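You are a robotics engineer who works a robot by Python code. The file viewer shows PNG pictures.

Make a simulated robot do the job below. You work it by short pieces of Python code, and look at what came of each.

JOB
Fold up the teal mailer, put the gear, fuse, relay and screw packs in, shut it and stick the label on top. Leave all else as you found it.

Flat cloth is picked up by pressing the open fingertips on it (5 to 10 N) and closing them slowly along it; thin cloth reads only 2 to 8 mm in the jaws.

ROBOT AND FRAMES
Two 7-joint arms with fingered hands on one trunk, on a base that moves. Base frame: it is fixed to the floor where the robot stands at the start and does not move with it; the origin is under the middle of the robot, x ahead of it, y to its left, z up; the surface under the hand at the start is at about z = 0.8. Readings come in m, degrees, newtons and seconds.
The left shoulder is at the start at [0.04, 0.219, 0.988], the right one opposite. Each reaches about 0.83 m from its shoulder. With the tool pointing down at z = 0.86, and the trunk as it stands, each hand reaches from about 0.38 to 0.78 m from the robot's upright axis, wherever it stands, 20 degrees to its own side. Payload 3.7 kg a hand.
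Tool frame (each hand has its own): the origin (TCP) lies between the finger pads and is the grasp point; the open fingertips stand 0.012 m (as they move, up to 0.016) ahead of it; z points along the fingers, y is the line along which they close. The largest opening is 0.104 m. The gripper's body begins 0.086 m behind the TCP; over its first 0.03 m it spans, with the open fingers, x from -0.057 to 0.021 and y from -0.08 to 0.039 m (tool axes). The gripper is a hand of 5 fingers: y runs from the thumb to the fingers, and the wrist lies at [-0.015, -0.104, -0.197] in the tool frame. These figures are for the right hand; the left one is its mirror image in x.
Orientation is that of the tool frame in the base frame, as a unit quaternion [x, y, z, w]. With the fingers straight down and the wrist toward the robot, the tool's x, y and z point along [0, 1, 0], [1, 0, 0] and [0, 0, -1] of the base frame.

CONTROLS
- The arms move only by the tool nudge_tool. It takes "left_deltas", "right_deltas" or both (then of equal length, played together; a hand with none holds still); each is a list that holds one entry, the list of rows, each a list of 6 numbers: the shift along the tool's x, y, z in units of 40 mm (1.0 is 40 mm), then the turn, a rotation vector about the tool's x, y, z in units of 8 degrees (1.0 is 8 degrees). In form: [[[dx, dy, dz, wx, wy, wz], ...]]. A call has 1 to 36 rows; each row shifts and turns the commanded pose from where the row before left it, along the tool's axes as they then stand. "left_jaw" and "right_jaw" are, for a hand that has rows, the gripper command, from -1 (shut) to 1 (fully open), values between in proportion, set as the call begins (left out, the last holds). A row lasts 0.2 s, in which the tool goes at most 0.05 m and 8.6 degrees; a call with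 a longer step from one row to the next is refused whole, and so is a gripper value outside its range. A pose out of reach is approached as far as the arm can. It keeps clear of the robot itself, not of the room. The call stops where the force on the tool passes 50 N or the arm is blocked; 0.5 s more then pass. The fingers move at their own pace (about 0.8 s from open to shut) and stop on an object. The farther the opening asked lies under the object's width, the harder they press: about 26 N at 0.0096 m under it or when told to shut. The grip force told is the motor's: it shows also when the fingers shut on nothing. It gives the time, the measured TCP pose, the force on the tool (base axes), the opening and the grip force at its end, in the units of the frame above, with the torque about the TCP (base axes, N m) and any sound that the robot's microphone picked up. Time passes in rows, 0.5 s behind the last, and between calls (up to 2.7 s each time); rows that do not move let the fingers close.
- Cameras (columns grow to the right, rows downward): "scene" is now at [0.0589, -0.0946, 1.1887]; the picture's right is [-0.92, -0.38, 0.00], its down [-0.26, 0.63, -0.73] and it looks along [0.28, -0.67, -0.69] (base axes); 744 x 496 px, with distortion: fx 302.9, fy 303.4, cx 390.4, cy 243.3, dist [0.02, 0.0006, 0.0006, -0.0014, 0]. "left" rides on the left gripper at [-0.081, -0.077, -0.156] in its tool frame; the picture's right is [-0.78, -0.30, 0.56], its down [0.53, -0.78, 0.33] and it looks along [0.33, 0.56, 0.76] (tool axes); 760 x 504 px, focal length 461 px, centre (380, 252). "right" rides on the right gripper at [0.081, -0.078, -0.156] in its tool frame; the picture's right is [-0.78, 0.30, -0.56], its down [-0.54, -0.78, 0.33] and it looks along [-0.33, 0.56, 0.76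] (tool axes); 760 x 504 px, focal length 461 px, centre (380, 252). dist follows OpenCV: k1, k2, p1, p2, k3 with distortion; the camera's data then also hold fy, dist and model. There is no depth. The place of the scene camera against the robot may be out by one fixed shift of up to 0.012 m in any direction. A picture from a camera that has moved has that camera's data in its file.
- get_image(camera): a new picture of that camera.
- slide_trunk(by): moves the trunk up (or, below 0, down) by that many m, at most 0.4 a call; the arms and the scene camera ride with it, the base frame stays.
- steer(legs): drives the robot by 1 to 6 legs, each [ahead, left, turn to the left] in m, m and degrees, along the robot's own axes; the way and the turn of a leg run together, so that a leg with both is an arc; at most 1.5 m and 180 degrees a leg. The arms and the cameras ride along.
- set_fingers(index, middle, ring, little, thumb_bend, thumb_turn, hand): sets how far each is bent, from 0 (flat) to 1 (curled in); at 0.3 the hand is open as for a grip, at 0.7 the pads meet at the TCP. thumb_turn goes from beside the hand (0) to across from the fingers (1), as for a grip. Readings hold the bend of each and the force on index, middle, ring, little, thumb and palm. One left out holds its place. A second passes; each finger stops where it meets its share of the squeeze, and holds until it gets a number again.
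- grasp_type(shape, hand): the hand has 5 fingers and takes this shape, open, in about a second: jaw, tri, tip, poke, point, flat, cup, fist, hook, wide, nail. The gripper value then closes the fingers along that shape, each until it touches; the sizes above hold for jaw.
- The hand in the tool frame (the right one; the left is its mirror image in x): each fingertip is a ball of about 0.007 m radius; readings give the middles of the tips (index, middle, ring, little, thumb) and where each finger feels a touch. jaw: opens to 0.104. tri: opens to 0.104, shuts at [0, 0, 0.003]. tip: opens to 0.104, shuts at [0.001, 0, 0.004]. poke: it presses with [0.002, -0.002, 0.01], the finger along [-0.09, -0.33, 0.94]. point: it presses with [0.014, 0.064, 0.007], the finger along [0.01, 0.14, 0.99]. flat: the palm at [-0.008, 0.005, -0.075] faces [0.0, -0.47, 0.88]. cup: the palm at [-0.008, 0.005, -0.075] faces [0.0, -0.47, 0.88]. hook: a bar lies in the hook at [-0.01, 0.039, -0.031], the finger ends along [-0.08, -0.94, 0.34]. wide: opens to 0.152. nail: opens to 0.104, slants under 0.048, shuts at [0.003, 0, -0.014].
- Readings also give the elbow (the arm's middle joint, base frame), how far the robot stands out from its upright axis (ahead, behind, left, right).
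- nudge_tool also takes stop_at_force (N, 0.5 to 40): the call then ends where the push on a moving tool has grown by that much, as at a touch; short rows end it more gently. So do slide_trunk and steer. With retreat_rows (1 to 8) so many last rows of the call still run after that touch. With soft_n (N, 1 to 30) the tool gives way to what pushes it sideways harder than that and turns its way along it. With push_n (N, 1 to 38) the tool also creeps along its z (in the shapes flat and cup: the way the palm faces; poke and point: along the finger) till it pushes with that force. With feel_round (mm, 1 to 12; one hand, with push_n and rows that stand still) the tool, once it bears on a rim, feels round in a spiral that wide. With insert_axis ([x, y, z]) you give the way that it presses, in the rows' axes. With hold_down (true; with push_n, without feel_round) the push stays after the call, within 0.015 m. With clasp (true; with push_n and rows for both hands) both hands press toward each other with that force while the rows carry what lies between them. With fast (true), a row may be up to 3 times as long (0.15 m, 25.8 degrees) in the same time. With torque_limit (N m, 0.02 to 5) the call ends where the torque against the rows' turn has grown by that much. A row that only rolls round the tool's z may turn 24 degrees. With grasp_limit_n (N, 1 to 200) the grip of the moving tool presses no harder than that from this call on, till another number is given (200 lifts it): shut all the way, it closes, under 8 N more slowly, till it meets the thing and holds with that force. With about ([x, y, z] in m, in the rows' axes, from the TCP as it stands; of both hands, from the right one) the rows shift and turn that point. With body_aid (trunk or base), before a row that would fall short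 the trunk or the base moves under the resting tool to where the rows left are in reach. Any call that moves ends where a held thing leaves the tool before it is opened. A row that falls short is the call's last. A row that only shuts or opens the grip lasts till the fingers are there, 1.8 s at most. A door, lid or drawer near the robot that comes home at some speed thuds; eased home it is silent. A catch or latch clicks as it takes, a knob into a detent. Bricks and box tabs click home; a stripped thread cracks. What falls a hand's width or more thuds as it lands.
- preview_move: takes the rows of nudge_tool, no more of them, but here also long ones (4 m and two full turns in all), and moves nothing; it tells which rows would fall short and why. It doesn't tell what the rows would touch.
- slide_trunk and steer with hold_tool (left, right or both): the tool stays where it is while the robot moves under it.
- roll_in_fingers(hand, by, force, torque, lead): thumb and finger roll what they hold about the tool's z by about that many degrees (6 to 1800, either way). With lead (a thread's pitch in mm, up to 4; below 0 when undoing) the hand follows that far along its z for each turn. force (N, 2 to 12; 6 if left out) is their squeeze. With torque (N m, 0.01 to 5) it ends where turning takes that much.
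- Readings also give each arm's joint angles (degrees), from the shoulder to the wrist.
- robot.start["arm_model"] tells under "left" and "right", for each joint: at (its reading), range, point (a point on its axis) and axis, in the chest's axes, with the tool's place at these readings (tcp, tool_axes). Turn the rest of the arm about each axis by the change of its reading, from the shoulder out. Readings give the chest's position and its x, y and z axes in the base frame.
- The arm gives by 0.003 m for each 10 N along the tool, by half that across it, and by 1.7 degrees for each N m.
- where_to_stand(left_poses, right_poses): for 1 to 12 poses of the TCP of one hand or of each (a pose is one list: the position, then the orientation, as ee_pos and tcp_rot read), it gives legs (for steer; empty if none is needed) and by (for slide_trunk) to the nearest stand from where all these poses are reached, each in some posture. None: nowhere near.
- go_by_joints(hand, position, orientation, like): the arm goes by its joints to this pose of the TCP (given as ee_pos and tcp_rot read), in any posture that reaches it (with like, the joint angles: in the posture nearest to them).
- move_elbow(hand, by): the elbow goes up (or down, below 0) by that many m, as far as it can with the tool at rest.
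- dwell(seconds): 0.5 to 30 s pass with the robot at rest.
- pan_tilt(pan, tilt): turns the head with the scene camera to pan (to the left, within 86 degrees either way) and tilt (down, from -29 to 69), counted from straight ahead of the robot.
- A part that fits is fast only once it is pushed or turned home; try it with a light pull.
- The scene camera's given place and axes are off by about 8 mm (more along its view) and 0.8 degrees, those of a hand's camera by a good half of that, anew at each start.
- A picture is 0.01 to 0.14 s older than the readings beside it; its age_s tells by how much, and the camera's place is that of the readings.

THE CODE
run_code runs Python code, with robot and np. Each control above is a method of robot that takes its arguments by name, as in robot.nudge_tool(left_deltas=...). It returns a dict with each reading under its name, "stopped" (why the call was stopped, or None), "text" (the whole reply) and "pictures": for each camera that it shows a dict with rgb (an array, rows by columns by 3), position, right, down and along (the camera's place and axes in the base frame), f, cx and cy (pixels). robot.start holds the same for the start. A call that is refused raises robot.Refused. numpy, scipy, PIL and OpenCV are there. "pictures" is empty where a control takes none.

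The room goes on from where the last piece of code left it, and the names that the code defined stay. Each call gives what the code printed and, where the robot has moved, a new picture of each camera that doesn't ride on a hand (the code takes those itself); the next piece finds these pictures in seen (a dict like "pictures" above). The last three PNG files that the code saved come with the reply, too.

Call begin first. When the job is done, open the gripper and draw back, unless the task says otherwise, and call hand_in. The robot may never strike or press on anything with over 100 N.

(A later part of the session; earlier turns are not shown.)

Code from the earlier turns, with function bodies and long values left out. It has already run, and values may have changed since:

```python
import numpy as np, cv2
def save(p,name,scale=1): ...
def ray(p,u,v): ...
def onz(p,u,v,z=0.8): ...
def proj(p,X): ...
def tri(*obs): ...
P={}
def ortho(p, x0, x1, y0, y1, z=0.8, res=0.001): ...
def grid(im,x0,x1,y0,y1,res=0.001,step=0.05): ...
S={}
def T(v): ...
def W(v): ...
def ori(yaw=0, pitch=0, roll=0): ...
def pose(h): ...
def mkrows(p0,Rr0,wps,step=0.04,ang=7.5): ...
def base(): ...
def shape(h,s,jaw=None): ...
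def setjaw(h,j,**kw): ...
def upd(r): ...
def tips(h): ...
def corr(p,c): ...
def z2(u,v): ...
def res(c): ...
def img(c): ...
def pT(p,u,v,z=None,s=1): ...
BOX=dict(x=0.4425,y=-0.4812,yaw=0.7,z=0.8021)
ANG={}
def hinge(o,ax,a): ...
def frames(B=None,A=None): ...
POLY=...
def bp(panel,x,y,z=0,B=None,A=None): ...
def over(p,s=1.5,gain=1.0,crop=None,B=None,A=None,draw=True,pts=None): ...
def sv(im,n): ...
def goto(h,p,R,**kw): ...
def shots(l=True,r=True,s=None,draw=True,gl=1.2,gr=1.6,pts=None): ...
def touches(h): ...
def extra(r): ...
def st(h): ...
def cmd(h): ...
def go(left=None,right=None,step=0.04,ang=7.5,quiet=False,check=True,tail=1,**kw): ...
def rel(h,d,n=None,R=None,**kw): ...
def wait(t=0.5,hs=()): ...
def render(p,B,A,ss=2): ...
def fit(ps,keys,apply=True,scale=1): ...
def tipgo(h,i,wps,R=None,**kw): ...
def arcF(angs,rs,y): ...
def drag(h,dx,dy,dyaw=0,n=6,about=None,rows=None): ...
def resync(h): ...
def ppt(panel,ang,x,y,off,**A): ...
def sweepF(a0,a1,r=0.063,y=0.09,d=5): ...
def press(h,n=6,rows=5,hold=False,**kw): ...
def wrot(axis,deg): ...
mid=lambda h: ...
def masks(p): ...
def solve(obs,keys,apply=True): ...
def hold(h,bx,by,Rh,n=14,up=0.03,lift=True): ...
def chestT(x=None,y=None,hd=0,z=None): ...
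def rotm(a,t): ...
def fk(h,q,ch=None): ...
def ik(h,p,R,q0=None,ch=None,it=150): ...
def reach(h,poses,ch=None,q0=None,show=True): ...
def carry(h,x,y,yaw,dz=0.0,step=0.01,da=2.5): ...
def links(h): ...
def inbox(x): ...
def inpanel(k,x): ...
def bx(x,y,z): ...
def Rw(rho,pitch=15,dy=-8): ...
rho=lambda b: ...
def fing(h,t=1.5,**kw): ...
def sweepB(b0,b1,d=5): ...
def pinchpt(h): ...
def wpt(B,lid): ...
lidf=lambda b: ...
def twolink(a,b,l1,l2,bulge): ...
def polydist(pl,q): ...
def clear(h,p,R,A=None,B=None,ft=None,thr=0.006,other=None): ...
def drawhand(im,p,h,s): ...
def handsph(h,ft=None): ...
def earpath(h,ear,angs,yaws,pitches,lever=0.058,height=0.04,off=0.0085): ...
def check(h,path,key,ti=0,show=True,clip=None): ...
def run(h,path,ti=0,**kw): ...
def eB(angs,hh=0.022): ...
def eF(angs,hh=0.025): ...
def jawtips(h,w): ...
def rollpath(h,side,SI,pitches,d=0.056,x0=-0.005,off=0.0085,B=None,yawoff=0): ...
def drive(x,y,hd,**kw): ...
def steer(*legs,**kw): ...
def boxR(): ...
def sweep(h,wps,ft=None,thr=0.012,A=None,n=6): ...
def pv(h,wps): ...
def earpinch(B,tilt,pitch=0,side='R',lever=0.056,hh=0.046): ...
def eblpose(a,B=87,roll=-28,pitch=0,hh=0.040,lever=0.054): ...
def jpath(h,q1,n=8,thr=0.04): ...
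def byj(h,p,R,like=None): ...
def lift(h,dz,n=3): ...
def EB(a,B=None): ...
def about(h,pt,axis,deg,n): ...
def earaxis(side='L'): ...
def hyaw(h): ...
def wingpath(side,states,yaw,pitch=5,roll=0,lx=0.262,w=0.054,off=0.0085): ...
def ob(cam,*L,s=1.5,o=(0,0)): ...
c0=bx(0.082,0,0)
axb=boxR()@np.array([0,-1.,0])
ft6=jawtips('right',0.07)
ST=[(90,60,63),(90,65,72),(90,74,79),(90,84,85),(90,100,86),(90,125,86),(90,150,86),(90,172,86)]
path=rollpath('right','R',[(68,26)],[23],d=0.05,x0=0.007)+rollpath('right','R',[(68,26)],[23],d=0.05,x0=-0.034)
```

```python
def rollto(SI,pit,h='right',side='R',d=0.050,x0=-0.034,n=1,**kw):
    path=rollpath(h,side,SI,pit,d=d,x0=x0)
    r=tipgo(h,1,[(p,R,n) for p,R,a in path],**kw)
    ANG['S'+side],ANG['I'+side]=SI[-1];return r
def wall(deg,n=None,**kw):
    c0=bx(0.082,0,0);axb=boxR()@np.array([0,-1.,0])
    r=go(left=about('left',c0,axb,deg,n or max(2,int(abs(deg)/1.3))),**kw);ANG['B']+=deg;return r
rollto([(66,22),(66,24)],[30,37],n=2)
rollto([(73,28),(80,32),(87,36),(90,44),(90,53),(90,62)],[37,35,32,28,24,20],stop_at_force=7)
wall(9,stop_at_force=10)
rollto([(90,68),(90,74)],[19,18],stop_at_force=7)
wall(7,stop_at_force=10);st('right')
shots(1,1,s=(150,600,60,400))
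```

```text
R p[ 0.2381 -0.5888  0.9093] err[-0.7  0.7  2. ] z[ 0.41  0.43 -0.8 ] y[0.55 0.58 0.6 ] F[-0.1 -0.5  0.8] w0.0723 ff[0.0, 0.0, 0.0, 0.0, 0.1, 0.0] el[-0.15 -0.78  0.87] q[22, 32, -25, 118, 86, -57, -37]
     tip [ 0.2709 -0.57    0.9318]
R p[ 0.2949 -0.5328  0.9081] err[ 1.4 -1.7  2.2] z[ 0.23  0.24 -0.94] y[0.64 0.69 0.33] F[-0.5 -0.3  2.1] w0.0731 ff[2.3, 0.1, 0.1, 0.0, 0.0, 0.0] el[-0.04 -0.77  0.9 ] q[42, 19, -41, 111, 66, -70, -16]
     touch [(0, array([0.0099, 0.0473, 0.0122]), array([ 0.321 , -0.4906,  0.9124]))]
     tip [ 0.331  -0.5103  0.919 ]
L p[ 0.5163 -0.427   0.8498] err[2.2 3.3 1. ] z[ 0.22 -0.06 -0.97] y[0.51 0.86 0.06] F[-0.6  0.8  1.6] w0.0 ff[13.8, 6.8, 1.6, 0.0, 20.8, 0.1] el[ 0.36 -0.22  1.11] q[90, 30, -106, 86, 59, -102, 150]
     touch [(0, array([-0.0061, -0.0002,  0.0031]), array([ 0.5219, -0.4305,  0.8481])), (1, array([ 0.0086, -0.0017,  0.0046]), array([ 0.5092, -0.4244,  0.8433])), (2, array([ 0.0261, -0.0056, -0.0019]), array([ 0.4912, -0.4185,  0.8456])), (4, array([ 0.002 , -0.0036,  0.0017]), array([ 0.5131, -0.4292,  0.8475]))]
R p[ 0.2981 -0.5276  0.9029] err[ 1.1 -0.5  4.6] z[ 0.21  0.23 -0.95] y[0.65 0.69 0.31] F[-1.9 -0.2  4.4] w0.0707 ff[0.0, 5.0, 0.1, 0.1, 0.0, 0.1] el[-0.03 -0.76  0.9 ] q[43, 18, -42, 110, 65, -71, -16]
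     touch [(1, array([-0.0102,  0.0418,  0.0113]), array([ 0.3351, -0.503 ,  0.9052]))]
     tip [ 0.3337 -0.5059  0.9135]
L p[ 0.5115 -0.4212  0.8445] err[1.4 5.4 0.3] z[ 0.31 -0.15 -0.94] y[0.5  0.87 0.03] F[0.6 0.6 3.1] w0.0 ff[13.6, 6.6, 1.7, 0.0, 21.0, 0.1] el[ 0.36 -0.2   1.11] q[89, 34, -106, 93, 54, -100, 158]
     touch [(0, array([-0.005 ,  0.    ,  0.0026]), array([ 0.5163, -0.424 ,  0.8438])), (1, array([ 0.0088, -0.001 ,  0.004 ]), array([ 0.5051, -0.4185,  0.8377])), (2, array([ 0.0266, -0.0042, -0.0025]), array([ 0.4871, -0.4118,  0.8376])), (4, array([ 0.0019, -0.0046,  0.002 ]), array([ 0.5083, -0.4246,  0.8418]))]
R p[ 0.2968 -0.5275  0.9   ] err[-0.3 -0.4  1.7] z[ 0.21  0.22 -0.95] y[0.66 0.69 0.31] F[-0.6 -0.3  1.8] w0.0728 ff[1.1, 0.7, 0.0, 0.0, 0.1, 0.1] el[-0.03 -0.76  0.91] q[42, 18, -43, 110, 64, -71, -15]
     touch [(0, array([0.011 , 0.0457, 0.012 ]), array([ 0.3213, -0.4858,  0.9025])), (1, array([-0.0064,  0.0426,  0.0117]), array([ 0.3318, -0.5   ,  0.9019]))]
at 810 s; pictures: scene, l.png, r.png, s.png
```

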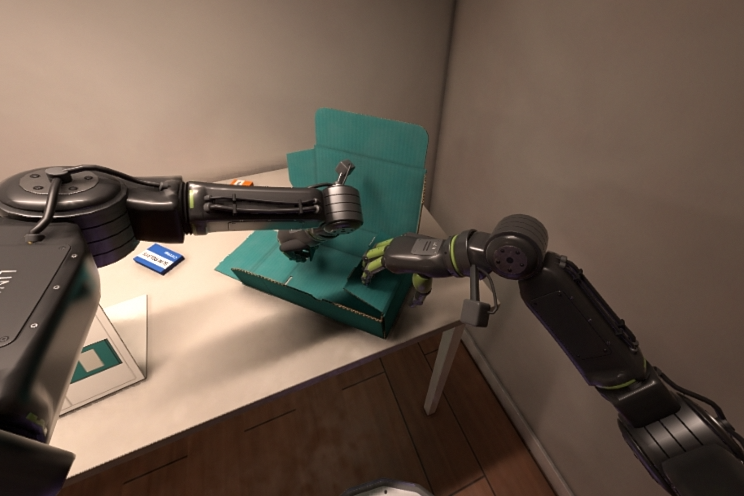

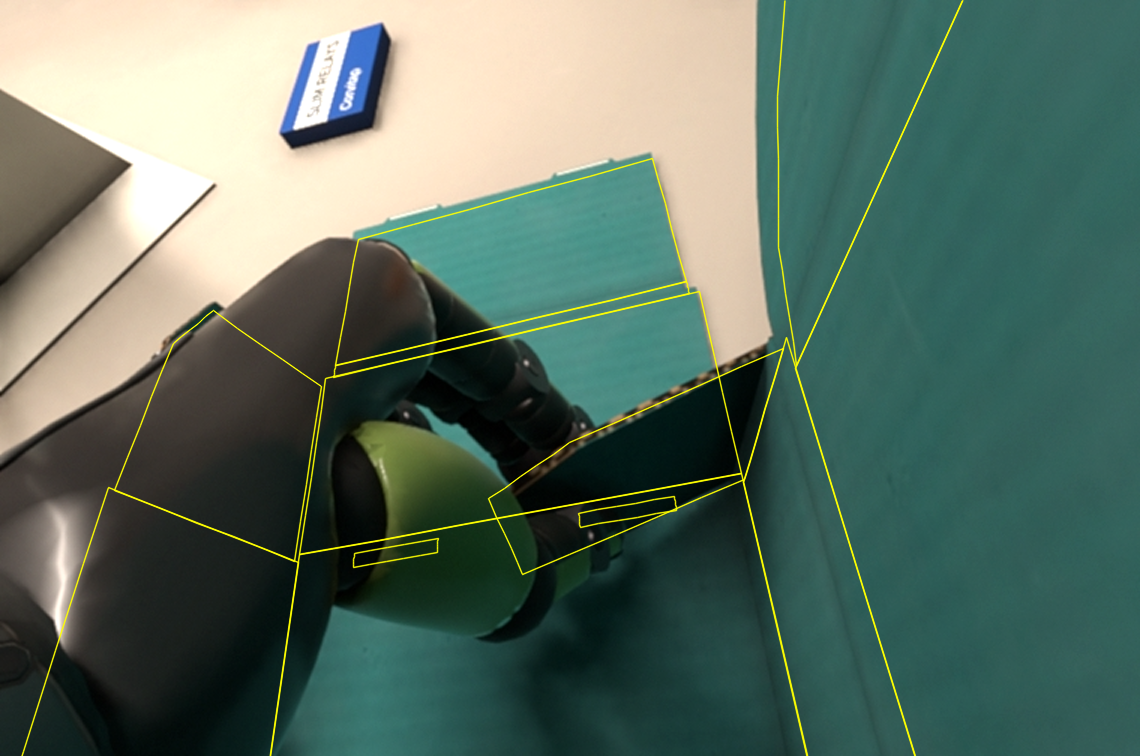

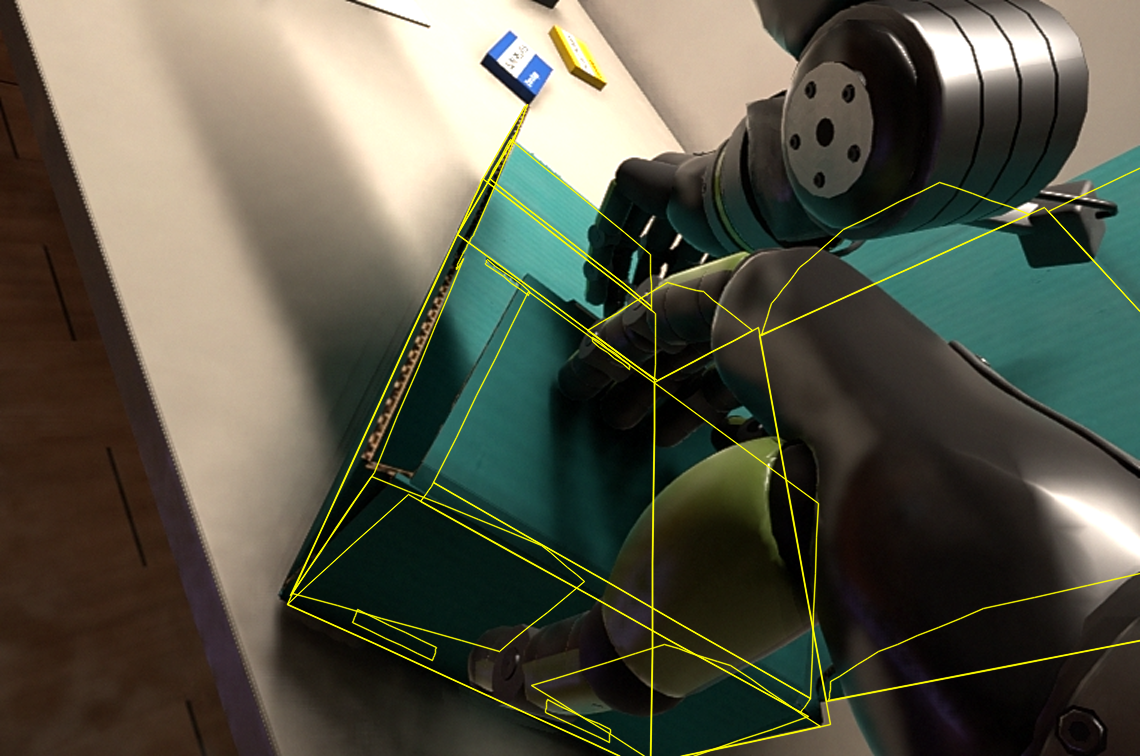

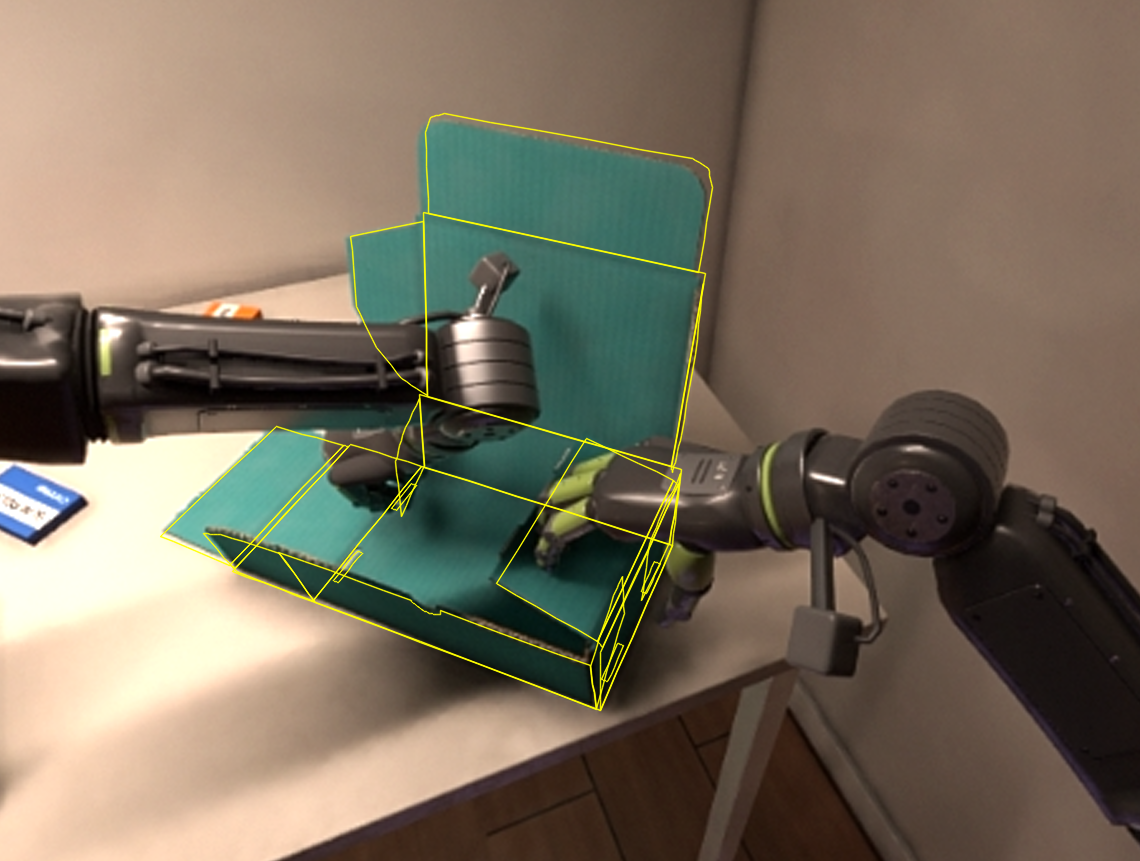

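```python
BOX.update(x=0.4105,y=-0.4705);ANG['B']=81
rollto([(90,79),(90,84)],[17,16],stop_at_force=7)
wall(6,stop_at_force=10);st('right')
rollto([(90,92),(90,100),(90,108),(90,116),(90,124)],[15,13,11,9,6],stop_at_force=7)
st('left')
shots(1,1,s=(150,600,60,400))
```

```text
R p[ 0.3021 -0.5239  0.8929] err[ 1.7 -1.7  1.5] z[ 0.19  0.2  -0.96] y[0.66 0.7  0.27] F[-1.4 -1.4  0.3] w0.0727 ff[0.0, 2.2, 0.0, 0.1, 0.0, 0.1] el[-0.02 -0.76  0.91] q[44, 17, -44, 109, 63, -72, -15]
     touch [(1, array([-0.0092,  0.0425,  0.0122]), array([ 0.3391, -0.498 ,  0.8927]))]
     tip [ 0.3381 -0.5016  0.9007]
L p[ 0.5097 -0.4184  0.8407] err[2.7 5.4 0.9] z[ 0.38 -0.21 -0.9 ] y[0.5  0.87 0.01] F[ 0.6 -0.6  4. ] w0.0 ff[12.4, 6.4, 2.2, 0.0, 21.1, 0.1] el[ 0.36 -0.18  1.1 ] q[88, 36, -107, 98, 49, -98, 164]
     touch [(0, array([-0.0052, -0.0001,  0.003 ]), array([ 0.5148, -0.4215,  0.8402])), (1, array([ 0.0102, -0.0015,  0.0042]), array([ 0.5026, -0.416 ,  0.8325])), (2, array([ 0.0275, -0.0041, -0.0021]), array([ 0.4854, -0.4091,  0.8307])), (4, array([ 0.0011, -0.0036,  0.0014]), array([ 0.5076, -0.4213,  0.8389]))]
R p[ 0.2998 -0.5221  0.8916] err[-0.5  0.2  0.2] z[ 0.19  0.2  -0.96] y[0.66 0.7  0.27] F[-0.2  0.4  0.2] w0.0727 ff[0.0, 1.7, 0.0, 0.1, 0.0, 0.1] el[-0.02 -0.76  0.9 ] q[43, 17, -44, 109, 63, -72, -15]
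     touch [(1, array([-0.0086,  0.0431,  0.0131]), array([ 0.3369, -0.4951,  0.8907]))]
R p[ 0.3001 -0.5246  0.863 ] err[ 1.2 -0.8  0.7] z[ 0.07  0.07 -0.99] y[0.68 0.72 0.1 ] F[0.8 0.1 2.6] w0.0732 ff[0.5, 1.4, 0.0, 0.1, 0.0, 0.0] el[-0.   -0.75  0.92] q[47, 15, -49, 104, 59, -78, -12]
     touch [(0, array([0.0061, 0.0393, 0.0097]), array([ 0.3232, -0.4913,  0.8574])), (1, array([-0.0106,  0.0422,  0.0122]), array([ 0.3375, -0.5005,  0.8552]))]
     tip [ 0.3386 -0.5007  0.8633]
L p[ 0.5082 -0.4195  0.8412] err[1.2 4.2 1.4] z[ 0.38 -0.21 -0.9 ] y[0.5  0.87 0.01] F[ 0.3 -1.1  2.8] w0.0 ff[13.3, 6.3, 1.7, 0.1, 20.6, 0.0] el[ 0.36 -0.18  1.11] q[88, 36, -108, 98, 50, -98, 165]
     touch [(0, array([-0.0051,  0.0007,  0.0029]), array([ 0.5136, -0.4218,  0.8408])), (1, array([ 0.0097, -0.0021,  0.0046]), array([ 0.5013, -0.4179,  0.8328])), (2, array([ 0.0259, -0.0038, -0.0015]), array([ 0.4855, -0.4108,  0.8313])), (4, array([ 0.0009, -0.0039,  0.0024]), array([ 0.5065, -0.423 ,  0.8386]))]
at 815 s; pictures: scene, l.png, r.png, s.png
```

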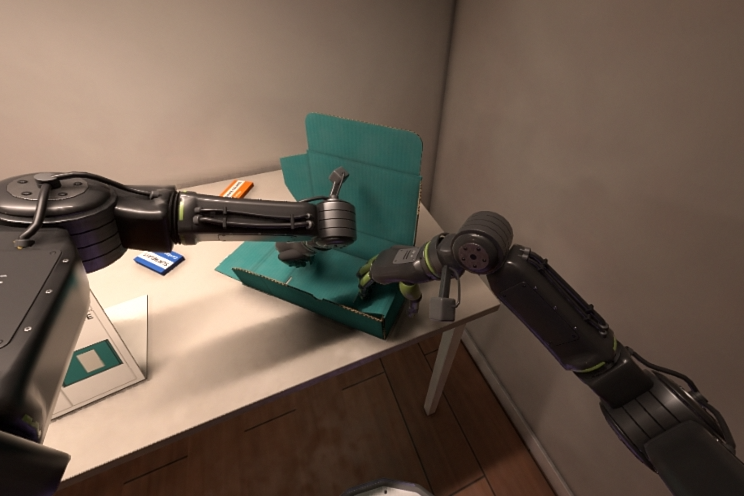

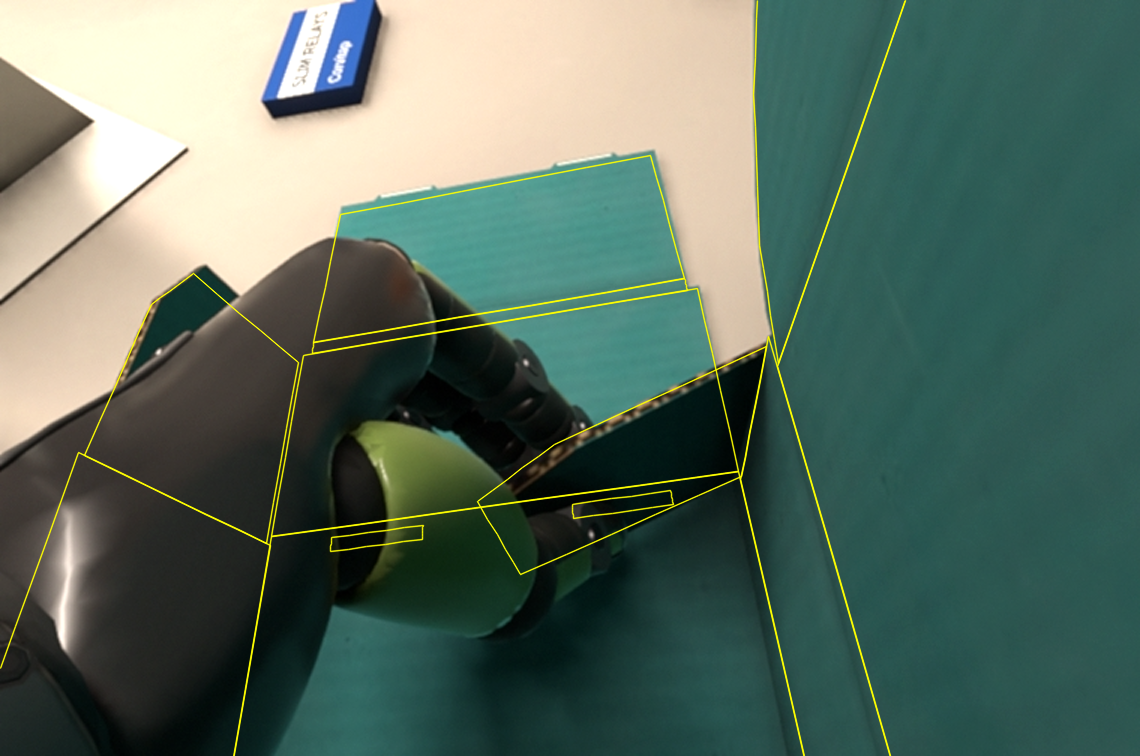

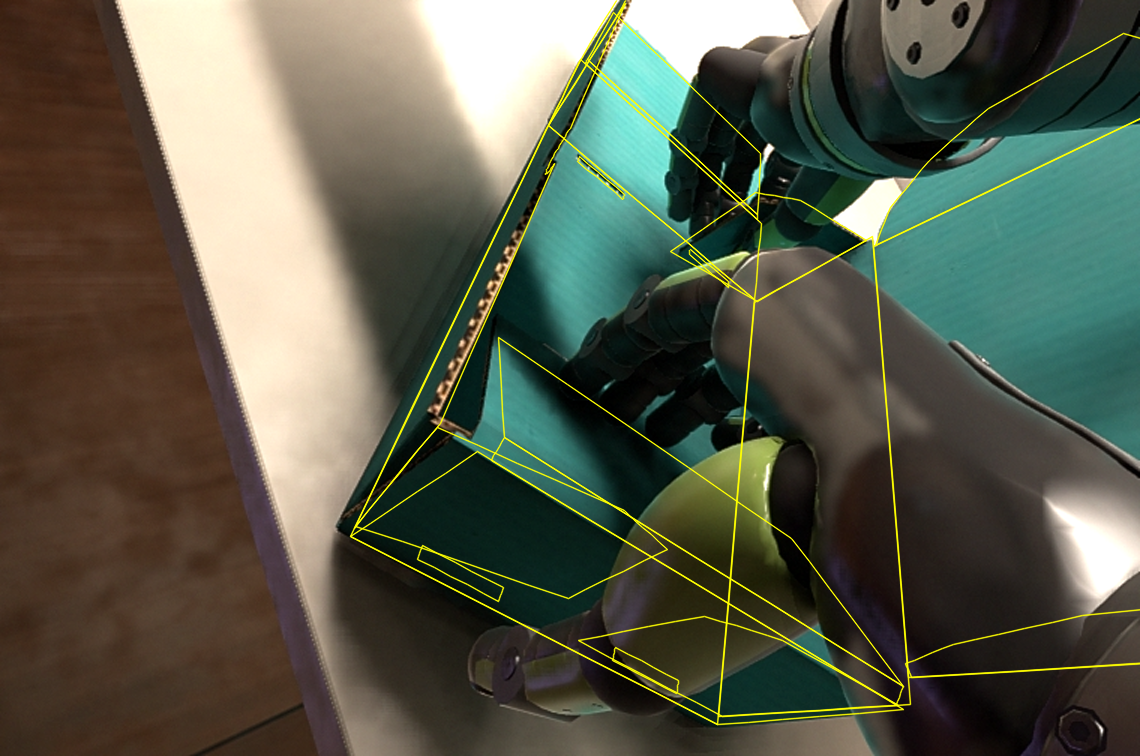

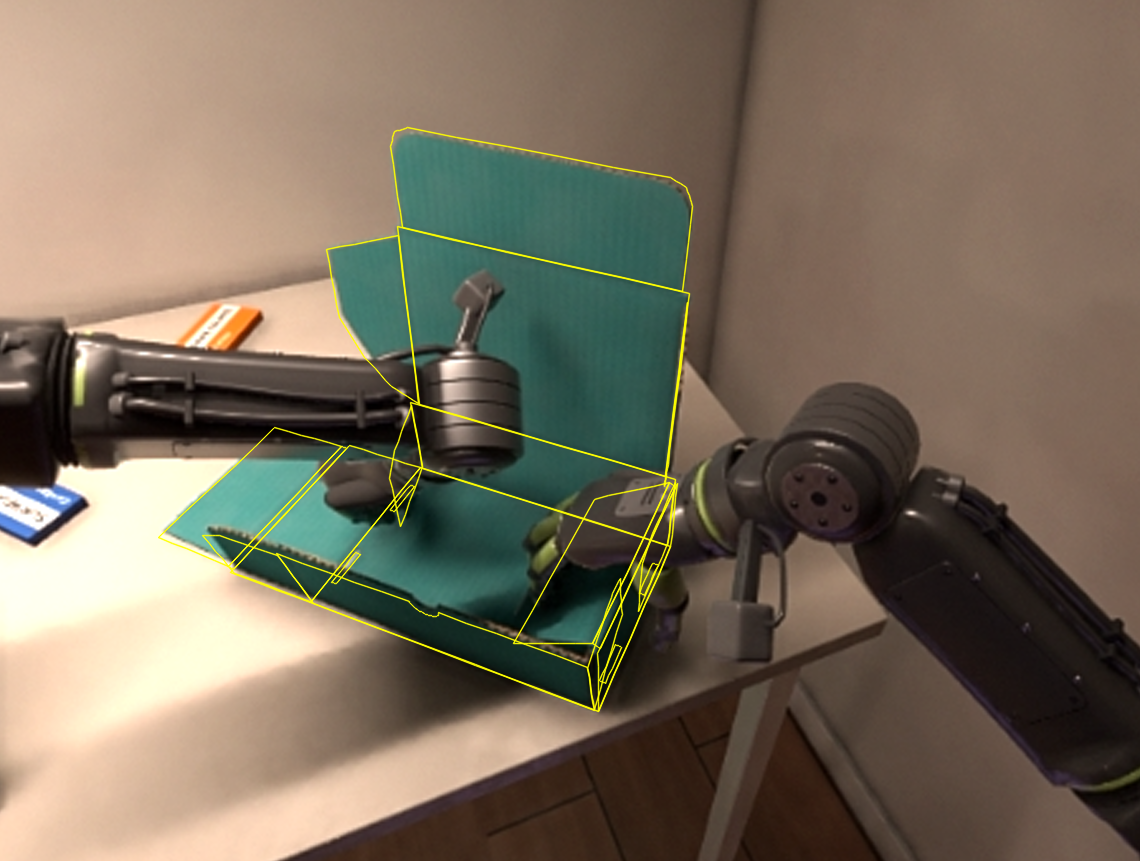

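```python
BOX.update(x=0.4118,y=-0.4685)
def rollpinch(steps,h='right',side='R',d=0.050,x0=-0.034,**kw):
    for i,w,pt in steps:
        (p,R,A),=rollpath(h,side,[(90,i)],[pt],d=d,x0=x0)
        t=jawtips(h,w)[1]*[1,1,0]+[0,0,0.0035]
        r=go(**{h:[(p-R@t,R,3)]},**{h+'_jaw':2*w/0.104-1},**kw);ANG['I'+side]=i
        if r['stopped']: break
    return r
rollpinch([(134,0.061,4),(144,0.052,2),(154,0.043,0),(164,0.032,-1)],stop_at_force=9,grasp_limit_n=20)
st('left')
shots(1,1,s=(150,600,60,400))
```

```text
R p[ 0.3012 -0.5212  0.8576] err[1.  0.7 1.9] z[ 0.05  0.05 -1.  ] y[0.69 0.72 0.07] F[-0.   0.9  0.9] w0.0619 ff[0.9, 0.9, 0.0, 0.0, 0.0, 0.1] el[ 0.   -0.75  0.92] q[47, 14, -51, 103, 58, -79, -11]
     touch [(0, array([0.006 , 0.0333, 0.009 ]), array([ 0.3202, -0.4926,  0.8509])), (1, array([-0.0091,  0.0374,  0.0113]), array([ 0.3341, -0.4999,  0.8489]))]
R p[ 0.3005 -0.521   0.8524] err[0.9 1.4 2.6] z[ 0.02  0.02 -1.  ] y[0.69 0.73 0.03] F[0.8 0.4 1.1] w0.0521 ff[1.0, 1.0, 0.0, 0.1, 0.1, 0.0] el[ 0.01 -0.75  0.92] q[48, 13, -52, 102, 58, -80, -11]
     touch [(0, array([0.0058, 0.0291, 0.0079]), array([ 0.3164, -0.4958,  0.8453])), (1, array([-0.0111,  0.0306,  0.0098]), array([ 0.3298, -0.5062,  0.8435]))]
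R p[ 0.3    -0.5224  0.846 ] err[1.8 1.5 1.3] z[ 0. -0. -1.] y[ 0.69  0.72 -0.  ] F[2.6 1.7 1.5] w0.0437 ff[1.3, 1.0, 0.1, 0.1, 0.0, 0.0] el[ 0.01 -0.74  0.92] q[48, 13, -53, 101, 57, -81, -10]
     touch [(0, array([0.0063, 0.0256, 0.0082]), array([ 0.3131, -0.4996,  0.8377])), (1, array([-0.0111,  0.024 ,  0.0074]), array([ 0.3246, -0.5128,  0.8386]))]
R p[ 0.2975 -0.5251  0.841 ] err[0.6 0.3 0.9] z[-0.01 -0.02 -1.  ] y[ 0.69  0.73 -0.02] F[1.  1.4 0.6] w0.034 ff[1.9, 0.5, 0.2, 0.1, 0.9, 0.0] el[ 0.01 -0.74  0.92] q[49, 13, -53, 101, 57, -82, -11]
     touch [(0, array([0.006 , 0.0197, 0.007 ]), array([ 0.3066, -0.5068,  0.8335])), (1, array([-0.0108,  0.0198,  0.0059]), array([ 0.3189, -0.5182,  0.8347])), (4, array([ 0.0002, -0.0129,  0.0017]), array([ 0.2885, -0.5343,  0.8396]))]
L p[ 0.5078 -0.4196  0.8411] err[0.8 4.2 1.3] z[ 0.38 -0.21 -0.9 ] y[0.5  0.87 0.01] F[-0.8  0.3  3.8] w0.0 ff[12.3, 6.2, 2.0, 0.1, 20.5, 0.0] el[ 0.36 -0.18  1.11] q[88, 36, -108, 98, 50, -98, 165]
     touch [(0, array([-0.0049,  0.0003,  0.0027]), array([ 0.5128, -0.4221,  0.8408])), (1, array([ 0.0105, -0.0017,  0.0042]), array([ 0.5003, -0.4172,  0.8328])), (2, array([ 0.0273, -0.0048, -0.0024]), array([ 0.4832, -0.4108,  0.8315])), (4, array([ 0.0003, -0.0048,  0.0018]), array([ 0.5058, -0.424 ,  0.8393]))]
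at 820 s; pictures: scene, l.png, r.png, s.png
```

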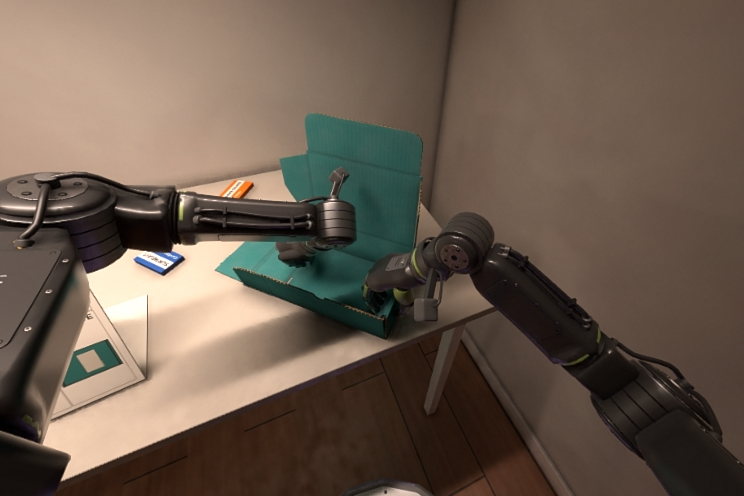

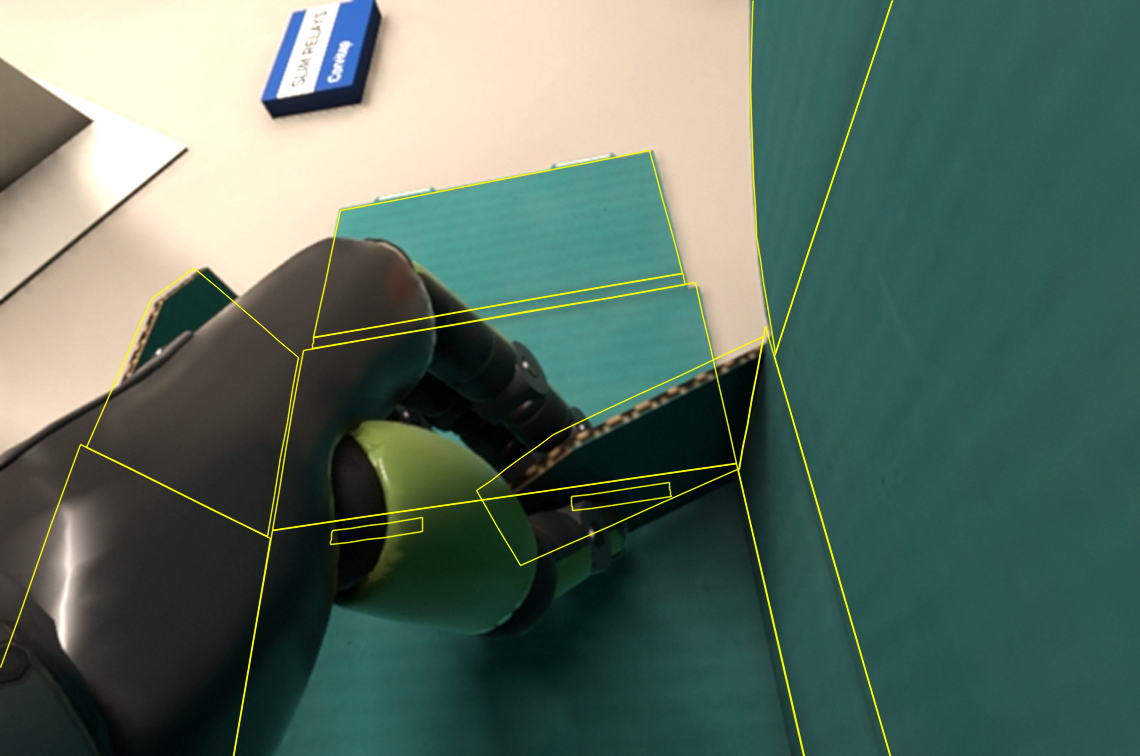

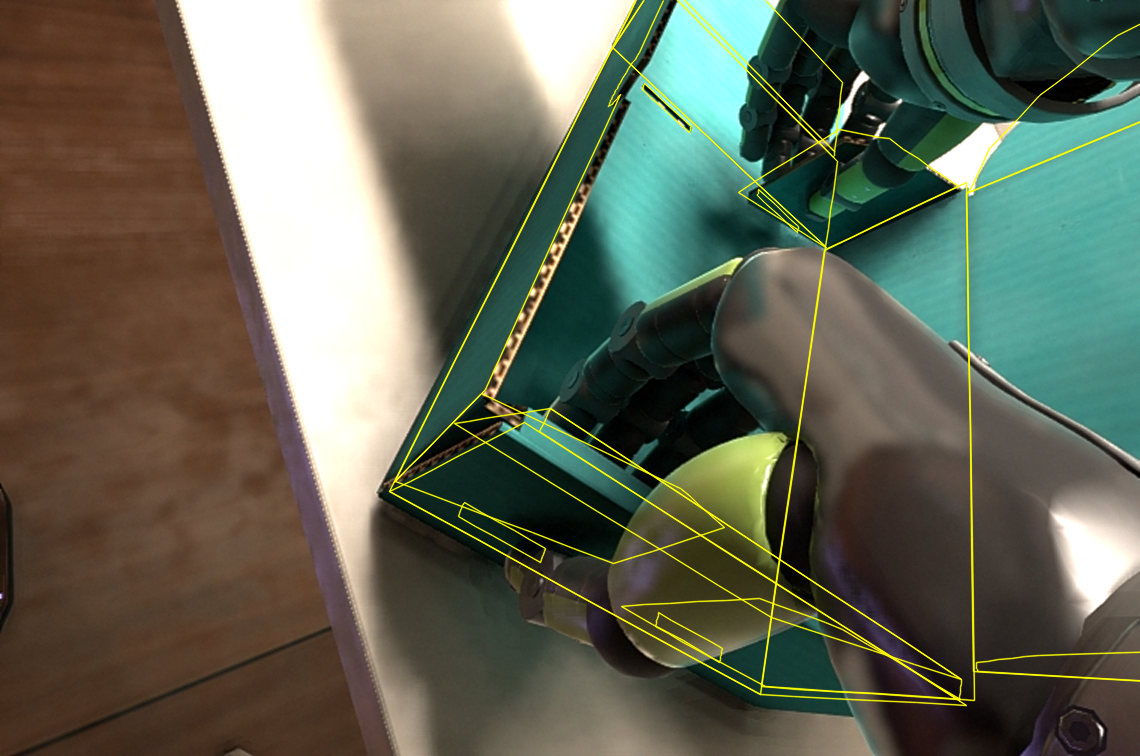

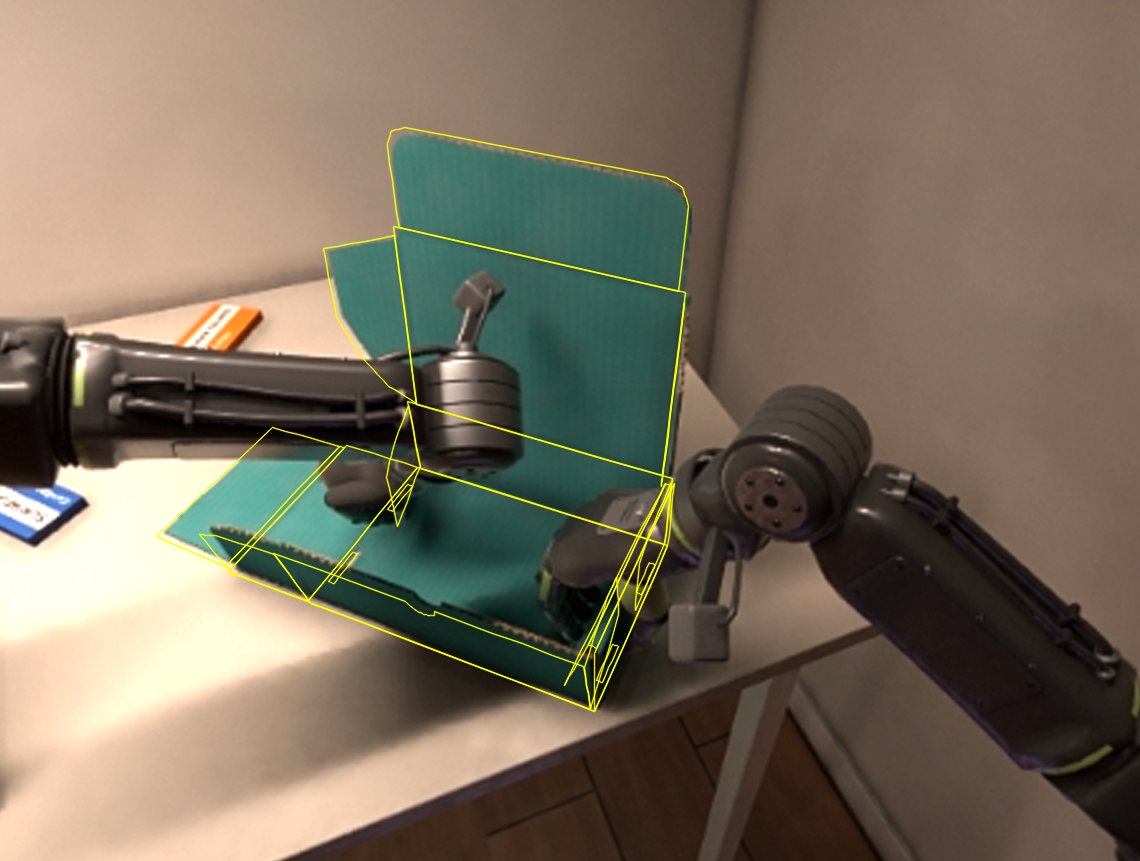

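```python
r=setjaw('right',-0.6);wait(0.5,['right'])
r=setjaw('right',-1,grasp_limit_n=20);print(r['text'][:300]);wait(1.0,['right','left'])
ANG['IR']=180
shots(1,1,s=(250,550,180,380))
```

```text
R p[ 0.298  -0.524   0.8406] err[1.1 1.3 0.5] z[-0.01 -0.02 -1.  ] y[ 0.69  0.73 -0.02] F[-0.7 -0.2  0.9] w0.0219 ff[2.7, 1.4, 0.1, 0.1, 5.0, 0.1] el[ 0.01 -0.75  0.92] q[48, 13, -53, 101, 57, -82, -11]
     touch [(0, array([0.0052, 0.0132, 0.0055]), array([ 0.3033, -0.5109,  0.8348])), (1, array([-0.0104,  0.0123,  0.0055]), array([ 0.314 , -0.5223,  0.8349])), (4, array([ 0.0006, -0.0091,  0.0018]), array([ 0.2913, -0.5302,  0.839 ]))]
time_s: 822.2
left_ee_pos: [0.312, -0.5811, 0.8396]
left_tcp_rot: [0.43, 0.875, -0.094, 0.201]
left_wrist_force: [1.2, -0.7, 1.4]
left_mean force: [1.73, -0.45, 2.06]
left_moment: [0.0, -0.06, 0.0]
left_width: 0.0
left_finger_force: 25.8
left_shape: jaw
left_bend: [0.71, 0.71, 0.72, 0.72, 0.69, 1.0]
R p[ 0.2975 -0.5251  0.8417] err[0.6 0.3 1.6] z[-0.01 -0.02 -1.  ] y[ 0.69  0.73 -0.02] F[-2.  -0.5  1.8] w0.0178 ff[9.5, 4.7, 0.5, 0.0, 16.6, 0.0] el[ 0.01 -0.75  0.93] q[48, 13, -53, 101, 57, -82, -10]
     touch [(0, array([0.0074, 0.0127, 0.0049]), array([ 0.3008, -0.5109,  0.8365])), (1, array([-0.0115,  0.0121,  0.0048]), array([ 0.3141, -0.5243,  0.8367])), (2, array([-0.0269,  0.0114,  0.0011]), array([ 0.3248, -0.5353,  0.8404])), (4, array([ 0.0005, -0.0088,  0.0028]), array([ 0.291 , -0.5312,  0.8391]))]
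L p[ 0.5091 -0.4192  0.8396] err[ 2.1  4.6 -0.2] z[ 0.38 -0.21 -0.9 ] y[0.5  0.87 0.01] F[ 1.1 -0.1  1.5] w0.0 ff[13.5, 6.3, 1.1, 0.0, 19.9, 0.0] el[ 0.36 -0.18  1.11] q[88, 36, -108, 98, 50, -98, 165]
     touch [(0, array([-0.005,  0.   ,  0.004]), array([ 0.5145, -0.4223,  0.8382])), (1, array([ 0.01  , -0.0015,  0.0045]), array([ 0.5023, -0.4169,  0.8312])), (2, array([ 0.0265, -0.0055, -0.0022]), array([ 0.4849, -0.4115,  0.8301])), (4, array([ 0.0012, -0.0038,  0.0024]), array([ 0.5072, -0.4224,  0.8369]))]
at 823 s; pictures: scene, l.png, r.png, s.png
```

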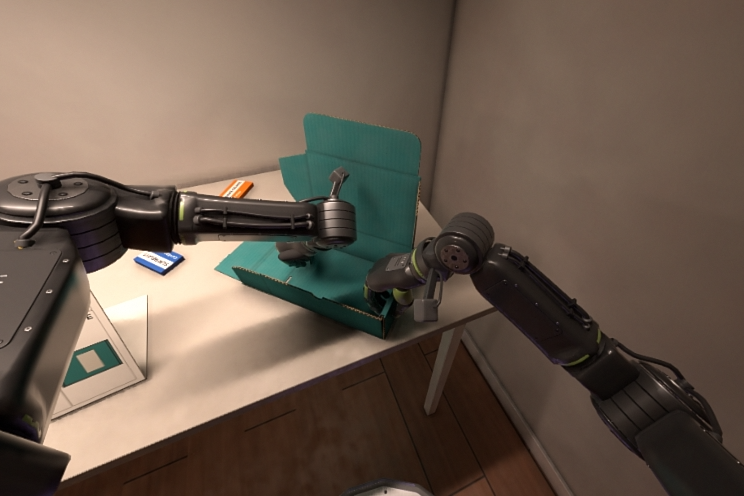

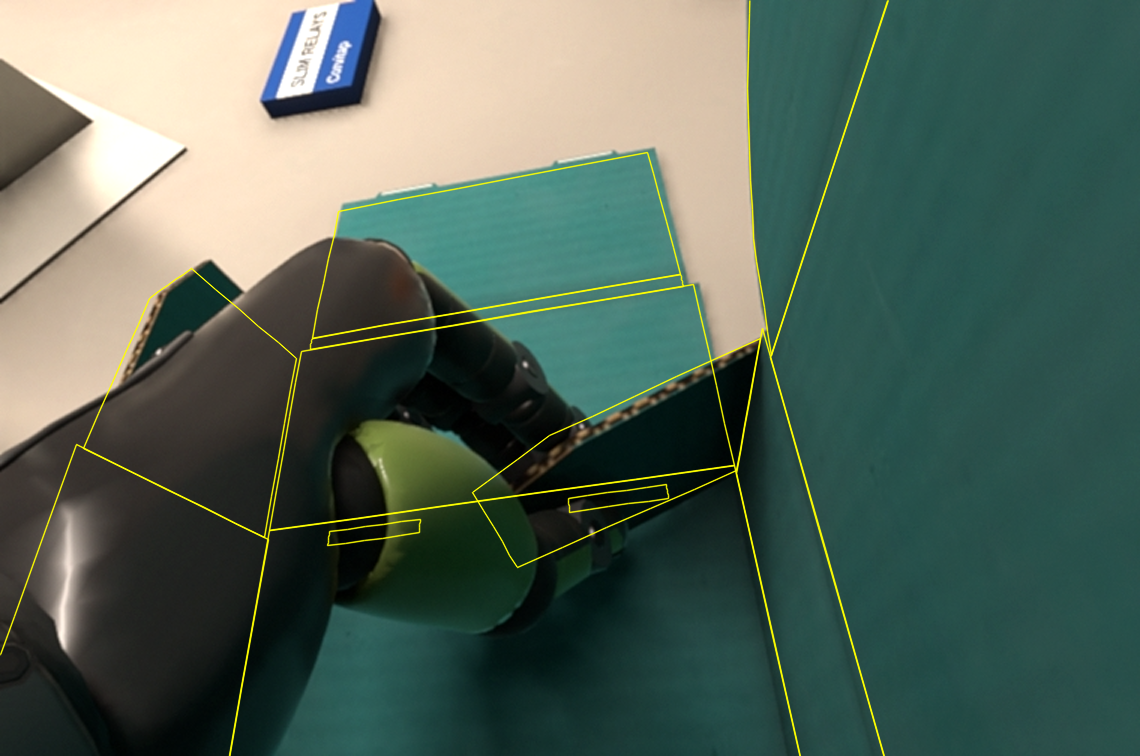

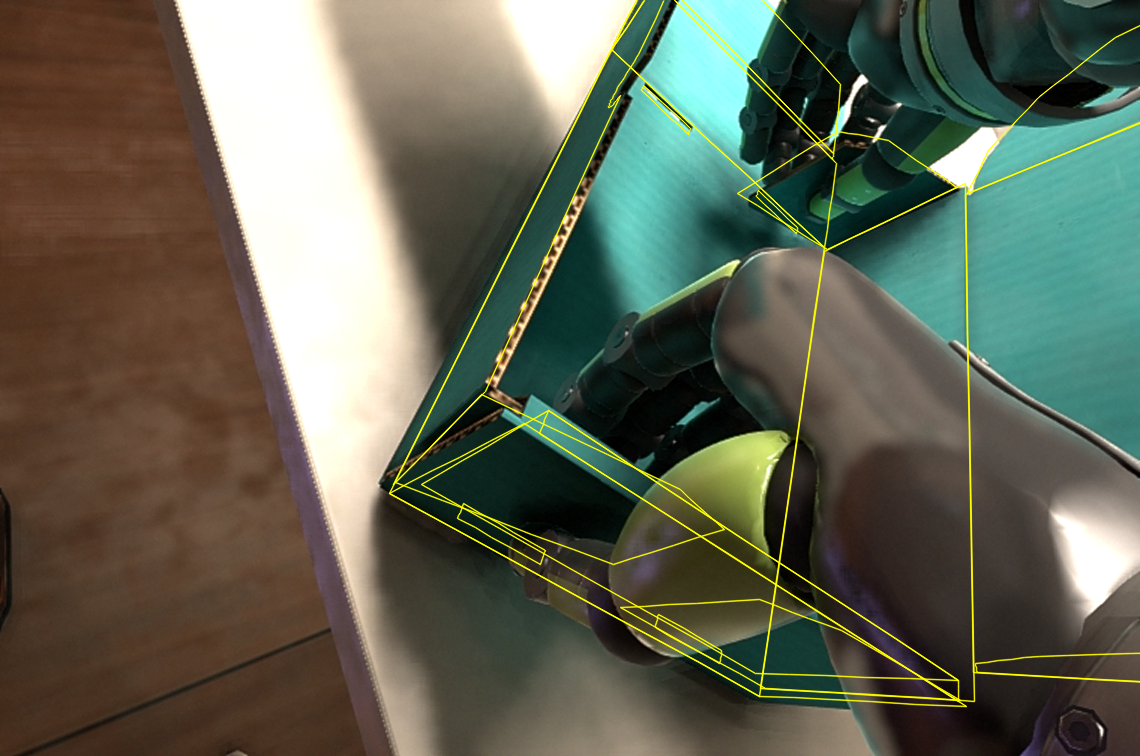

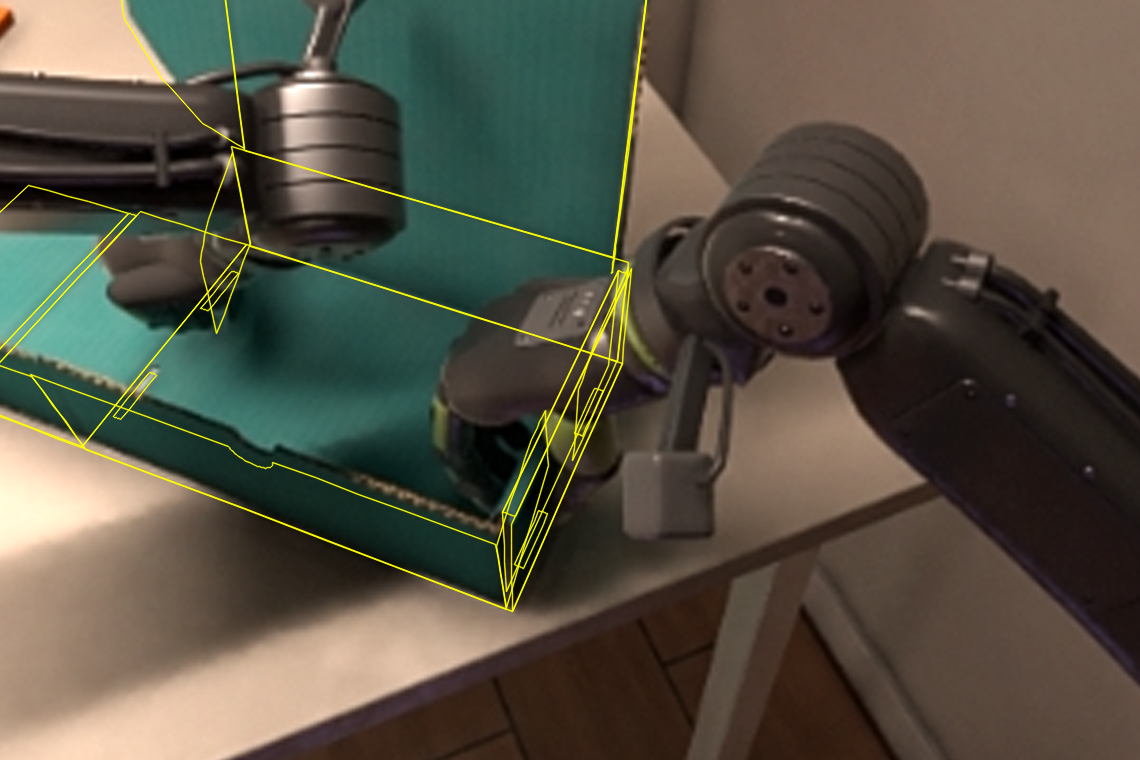

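```python
r=setjaw('right',-1,grasp_limit_n=200);wait(1.5,['right'])
print(S['right_finger_force'],S['right_bend'],S['right_fingertips'])
P['s']=img('scene');P['r']=img('right')
sv(over(P['r'],s=3,gain=2.5,draw=False,crop=(200,580,200,480)),'r.png')
```

```text
R p[ 0.2971 -0.5259  0.8408] err[ 0.2 -0.6  0.7] z[-0.02 -0.02 -1.  ] y[ 0.69  0.73 -0.02] F[-3.5 -1.2  0.5] w0.0152 ff[11.0, 4.4, 1.5, 0.0, 20.2, 0.0] el[ 0.01 -0.75  0.93] q[48, 13, -53, 101, 57, -82, -11]
     touch [(0, array([0.0074, 0.0091, 0.0036]), array([ 0.2979, -0.5143,  0.837 ])), (1, array([-0.0108,  0.0087,  0.0028]), array([ 0.3109, -0.5271,  0.8378])), (2, array([-0.0277,  0.0085, -0.0003]), array([ 0.323 , -0.5388,  0.8409])), (4, array([ 0.0005, -0.0045,  0.0009]), array([ 0.2936, -0.5288,  0.84  ]))]
26.3 [0.66, 0.66, 0.66, 0.67, 0.65, 1.0] [[0.0074, 0.0131, 0.003], [-0.0107, 0.0142, 0.0034], [-0.0287, 0.0139, -0.0009], [-0.0419, 0.0131, -0.0124], [0.0009, -0.01, 0.001]]
at 826 s; pictures: scene, r.png
```

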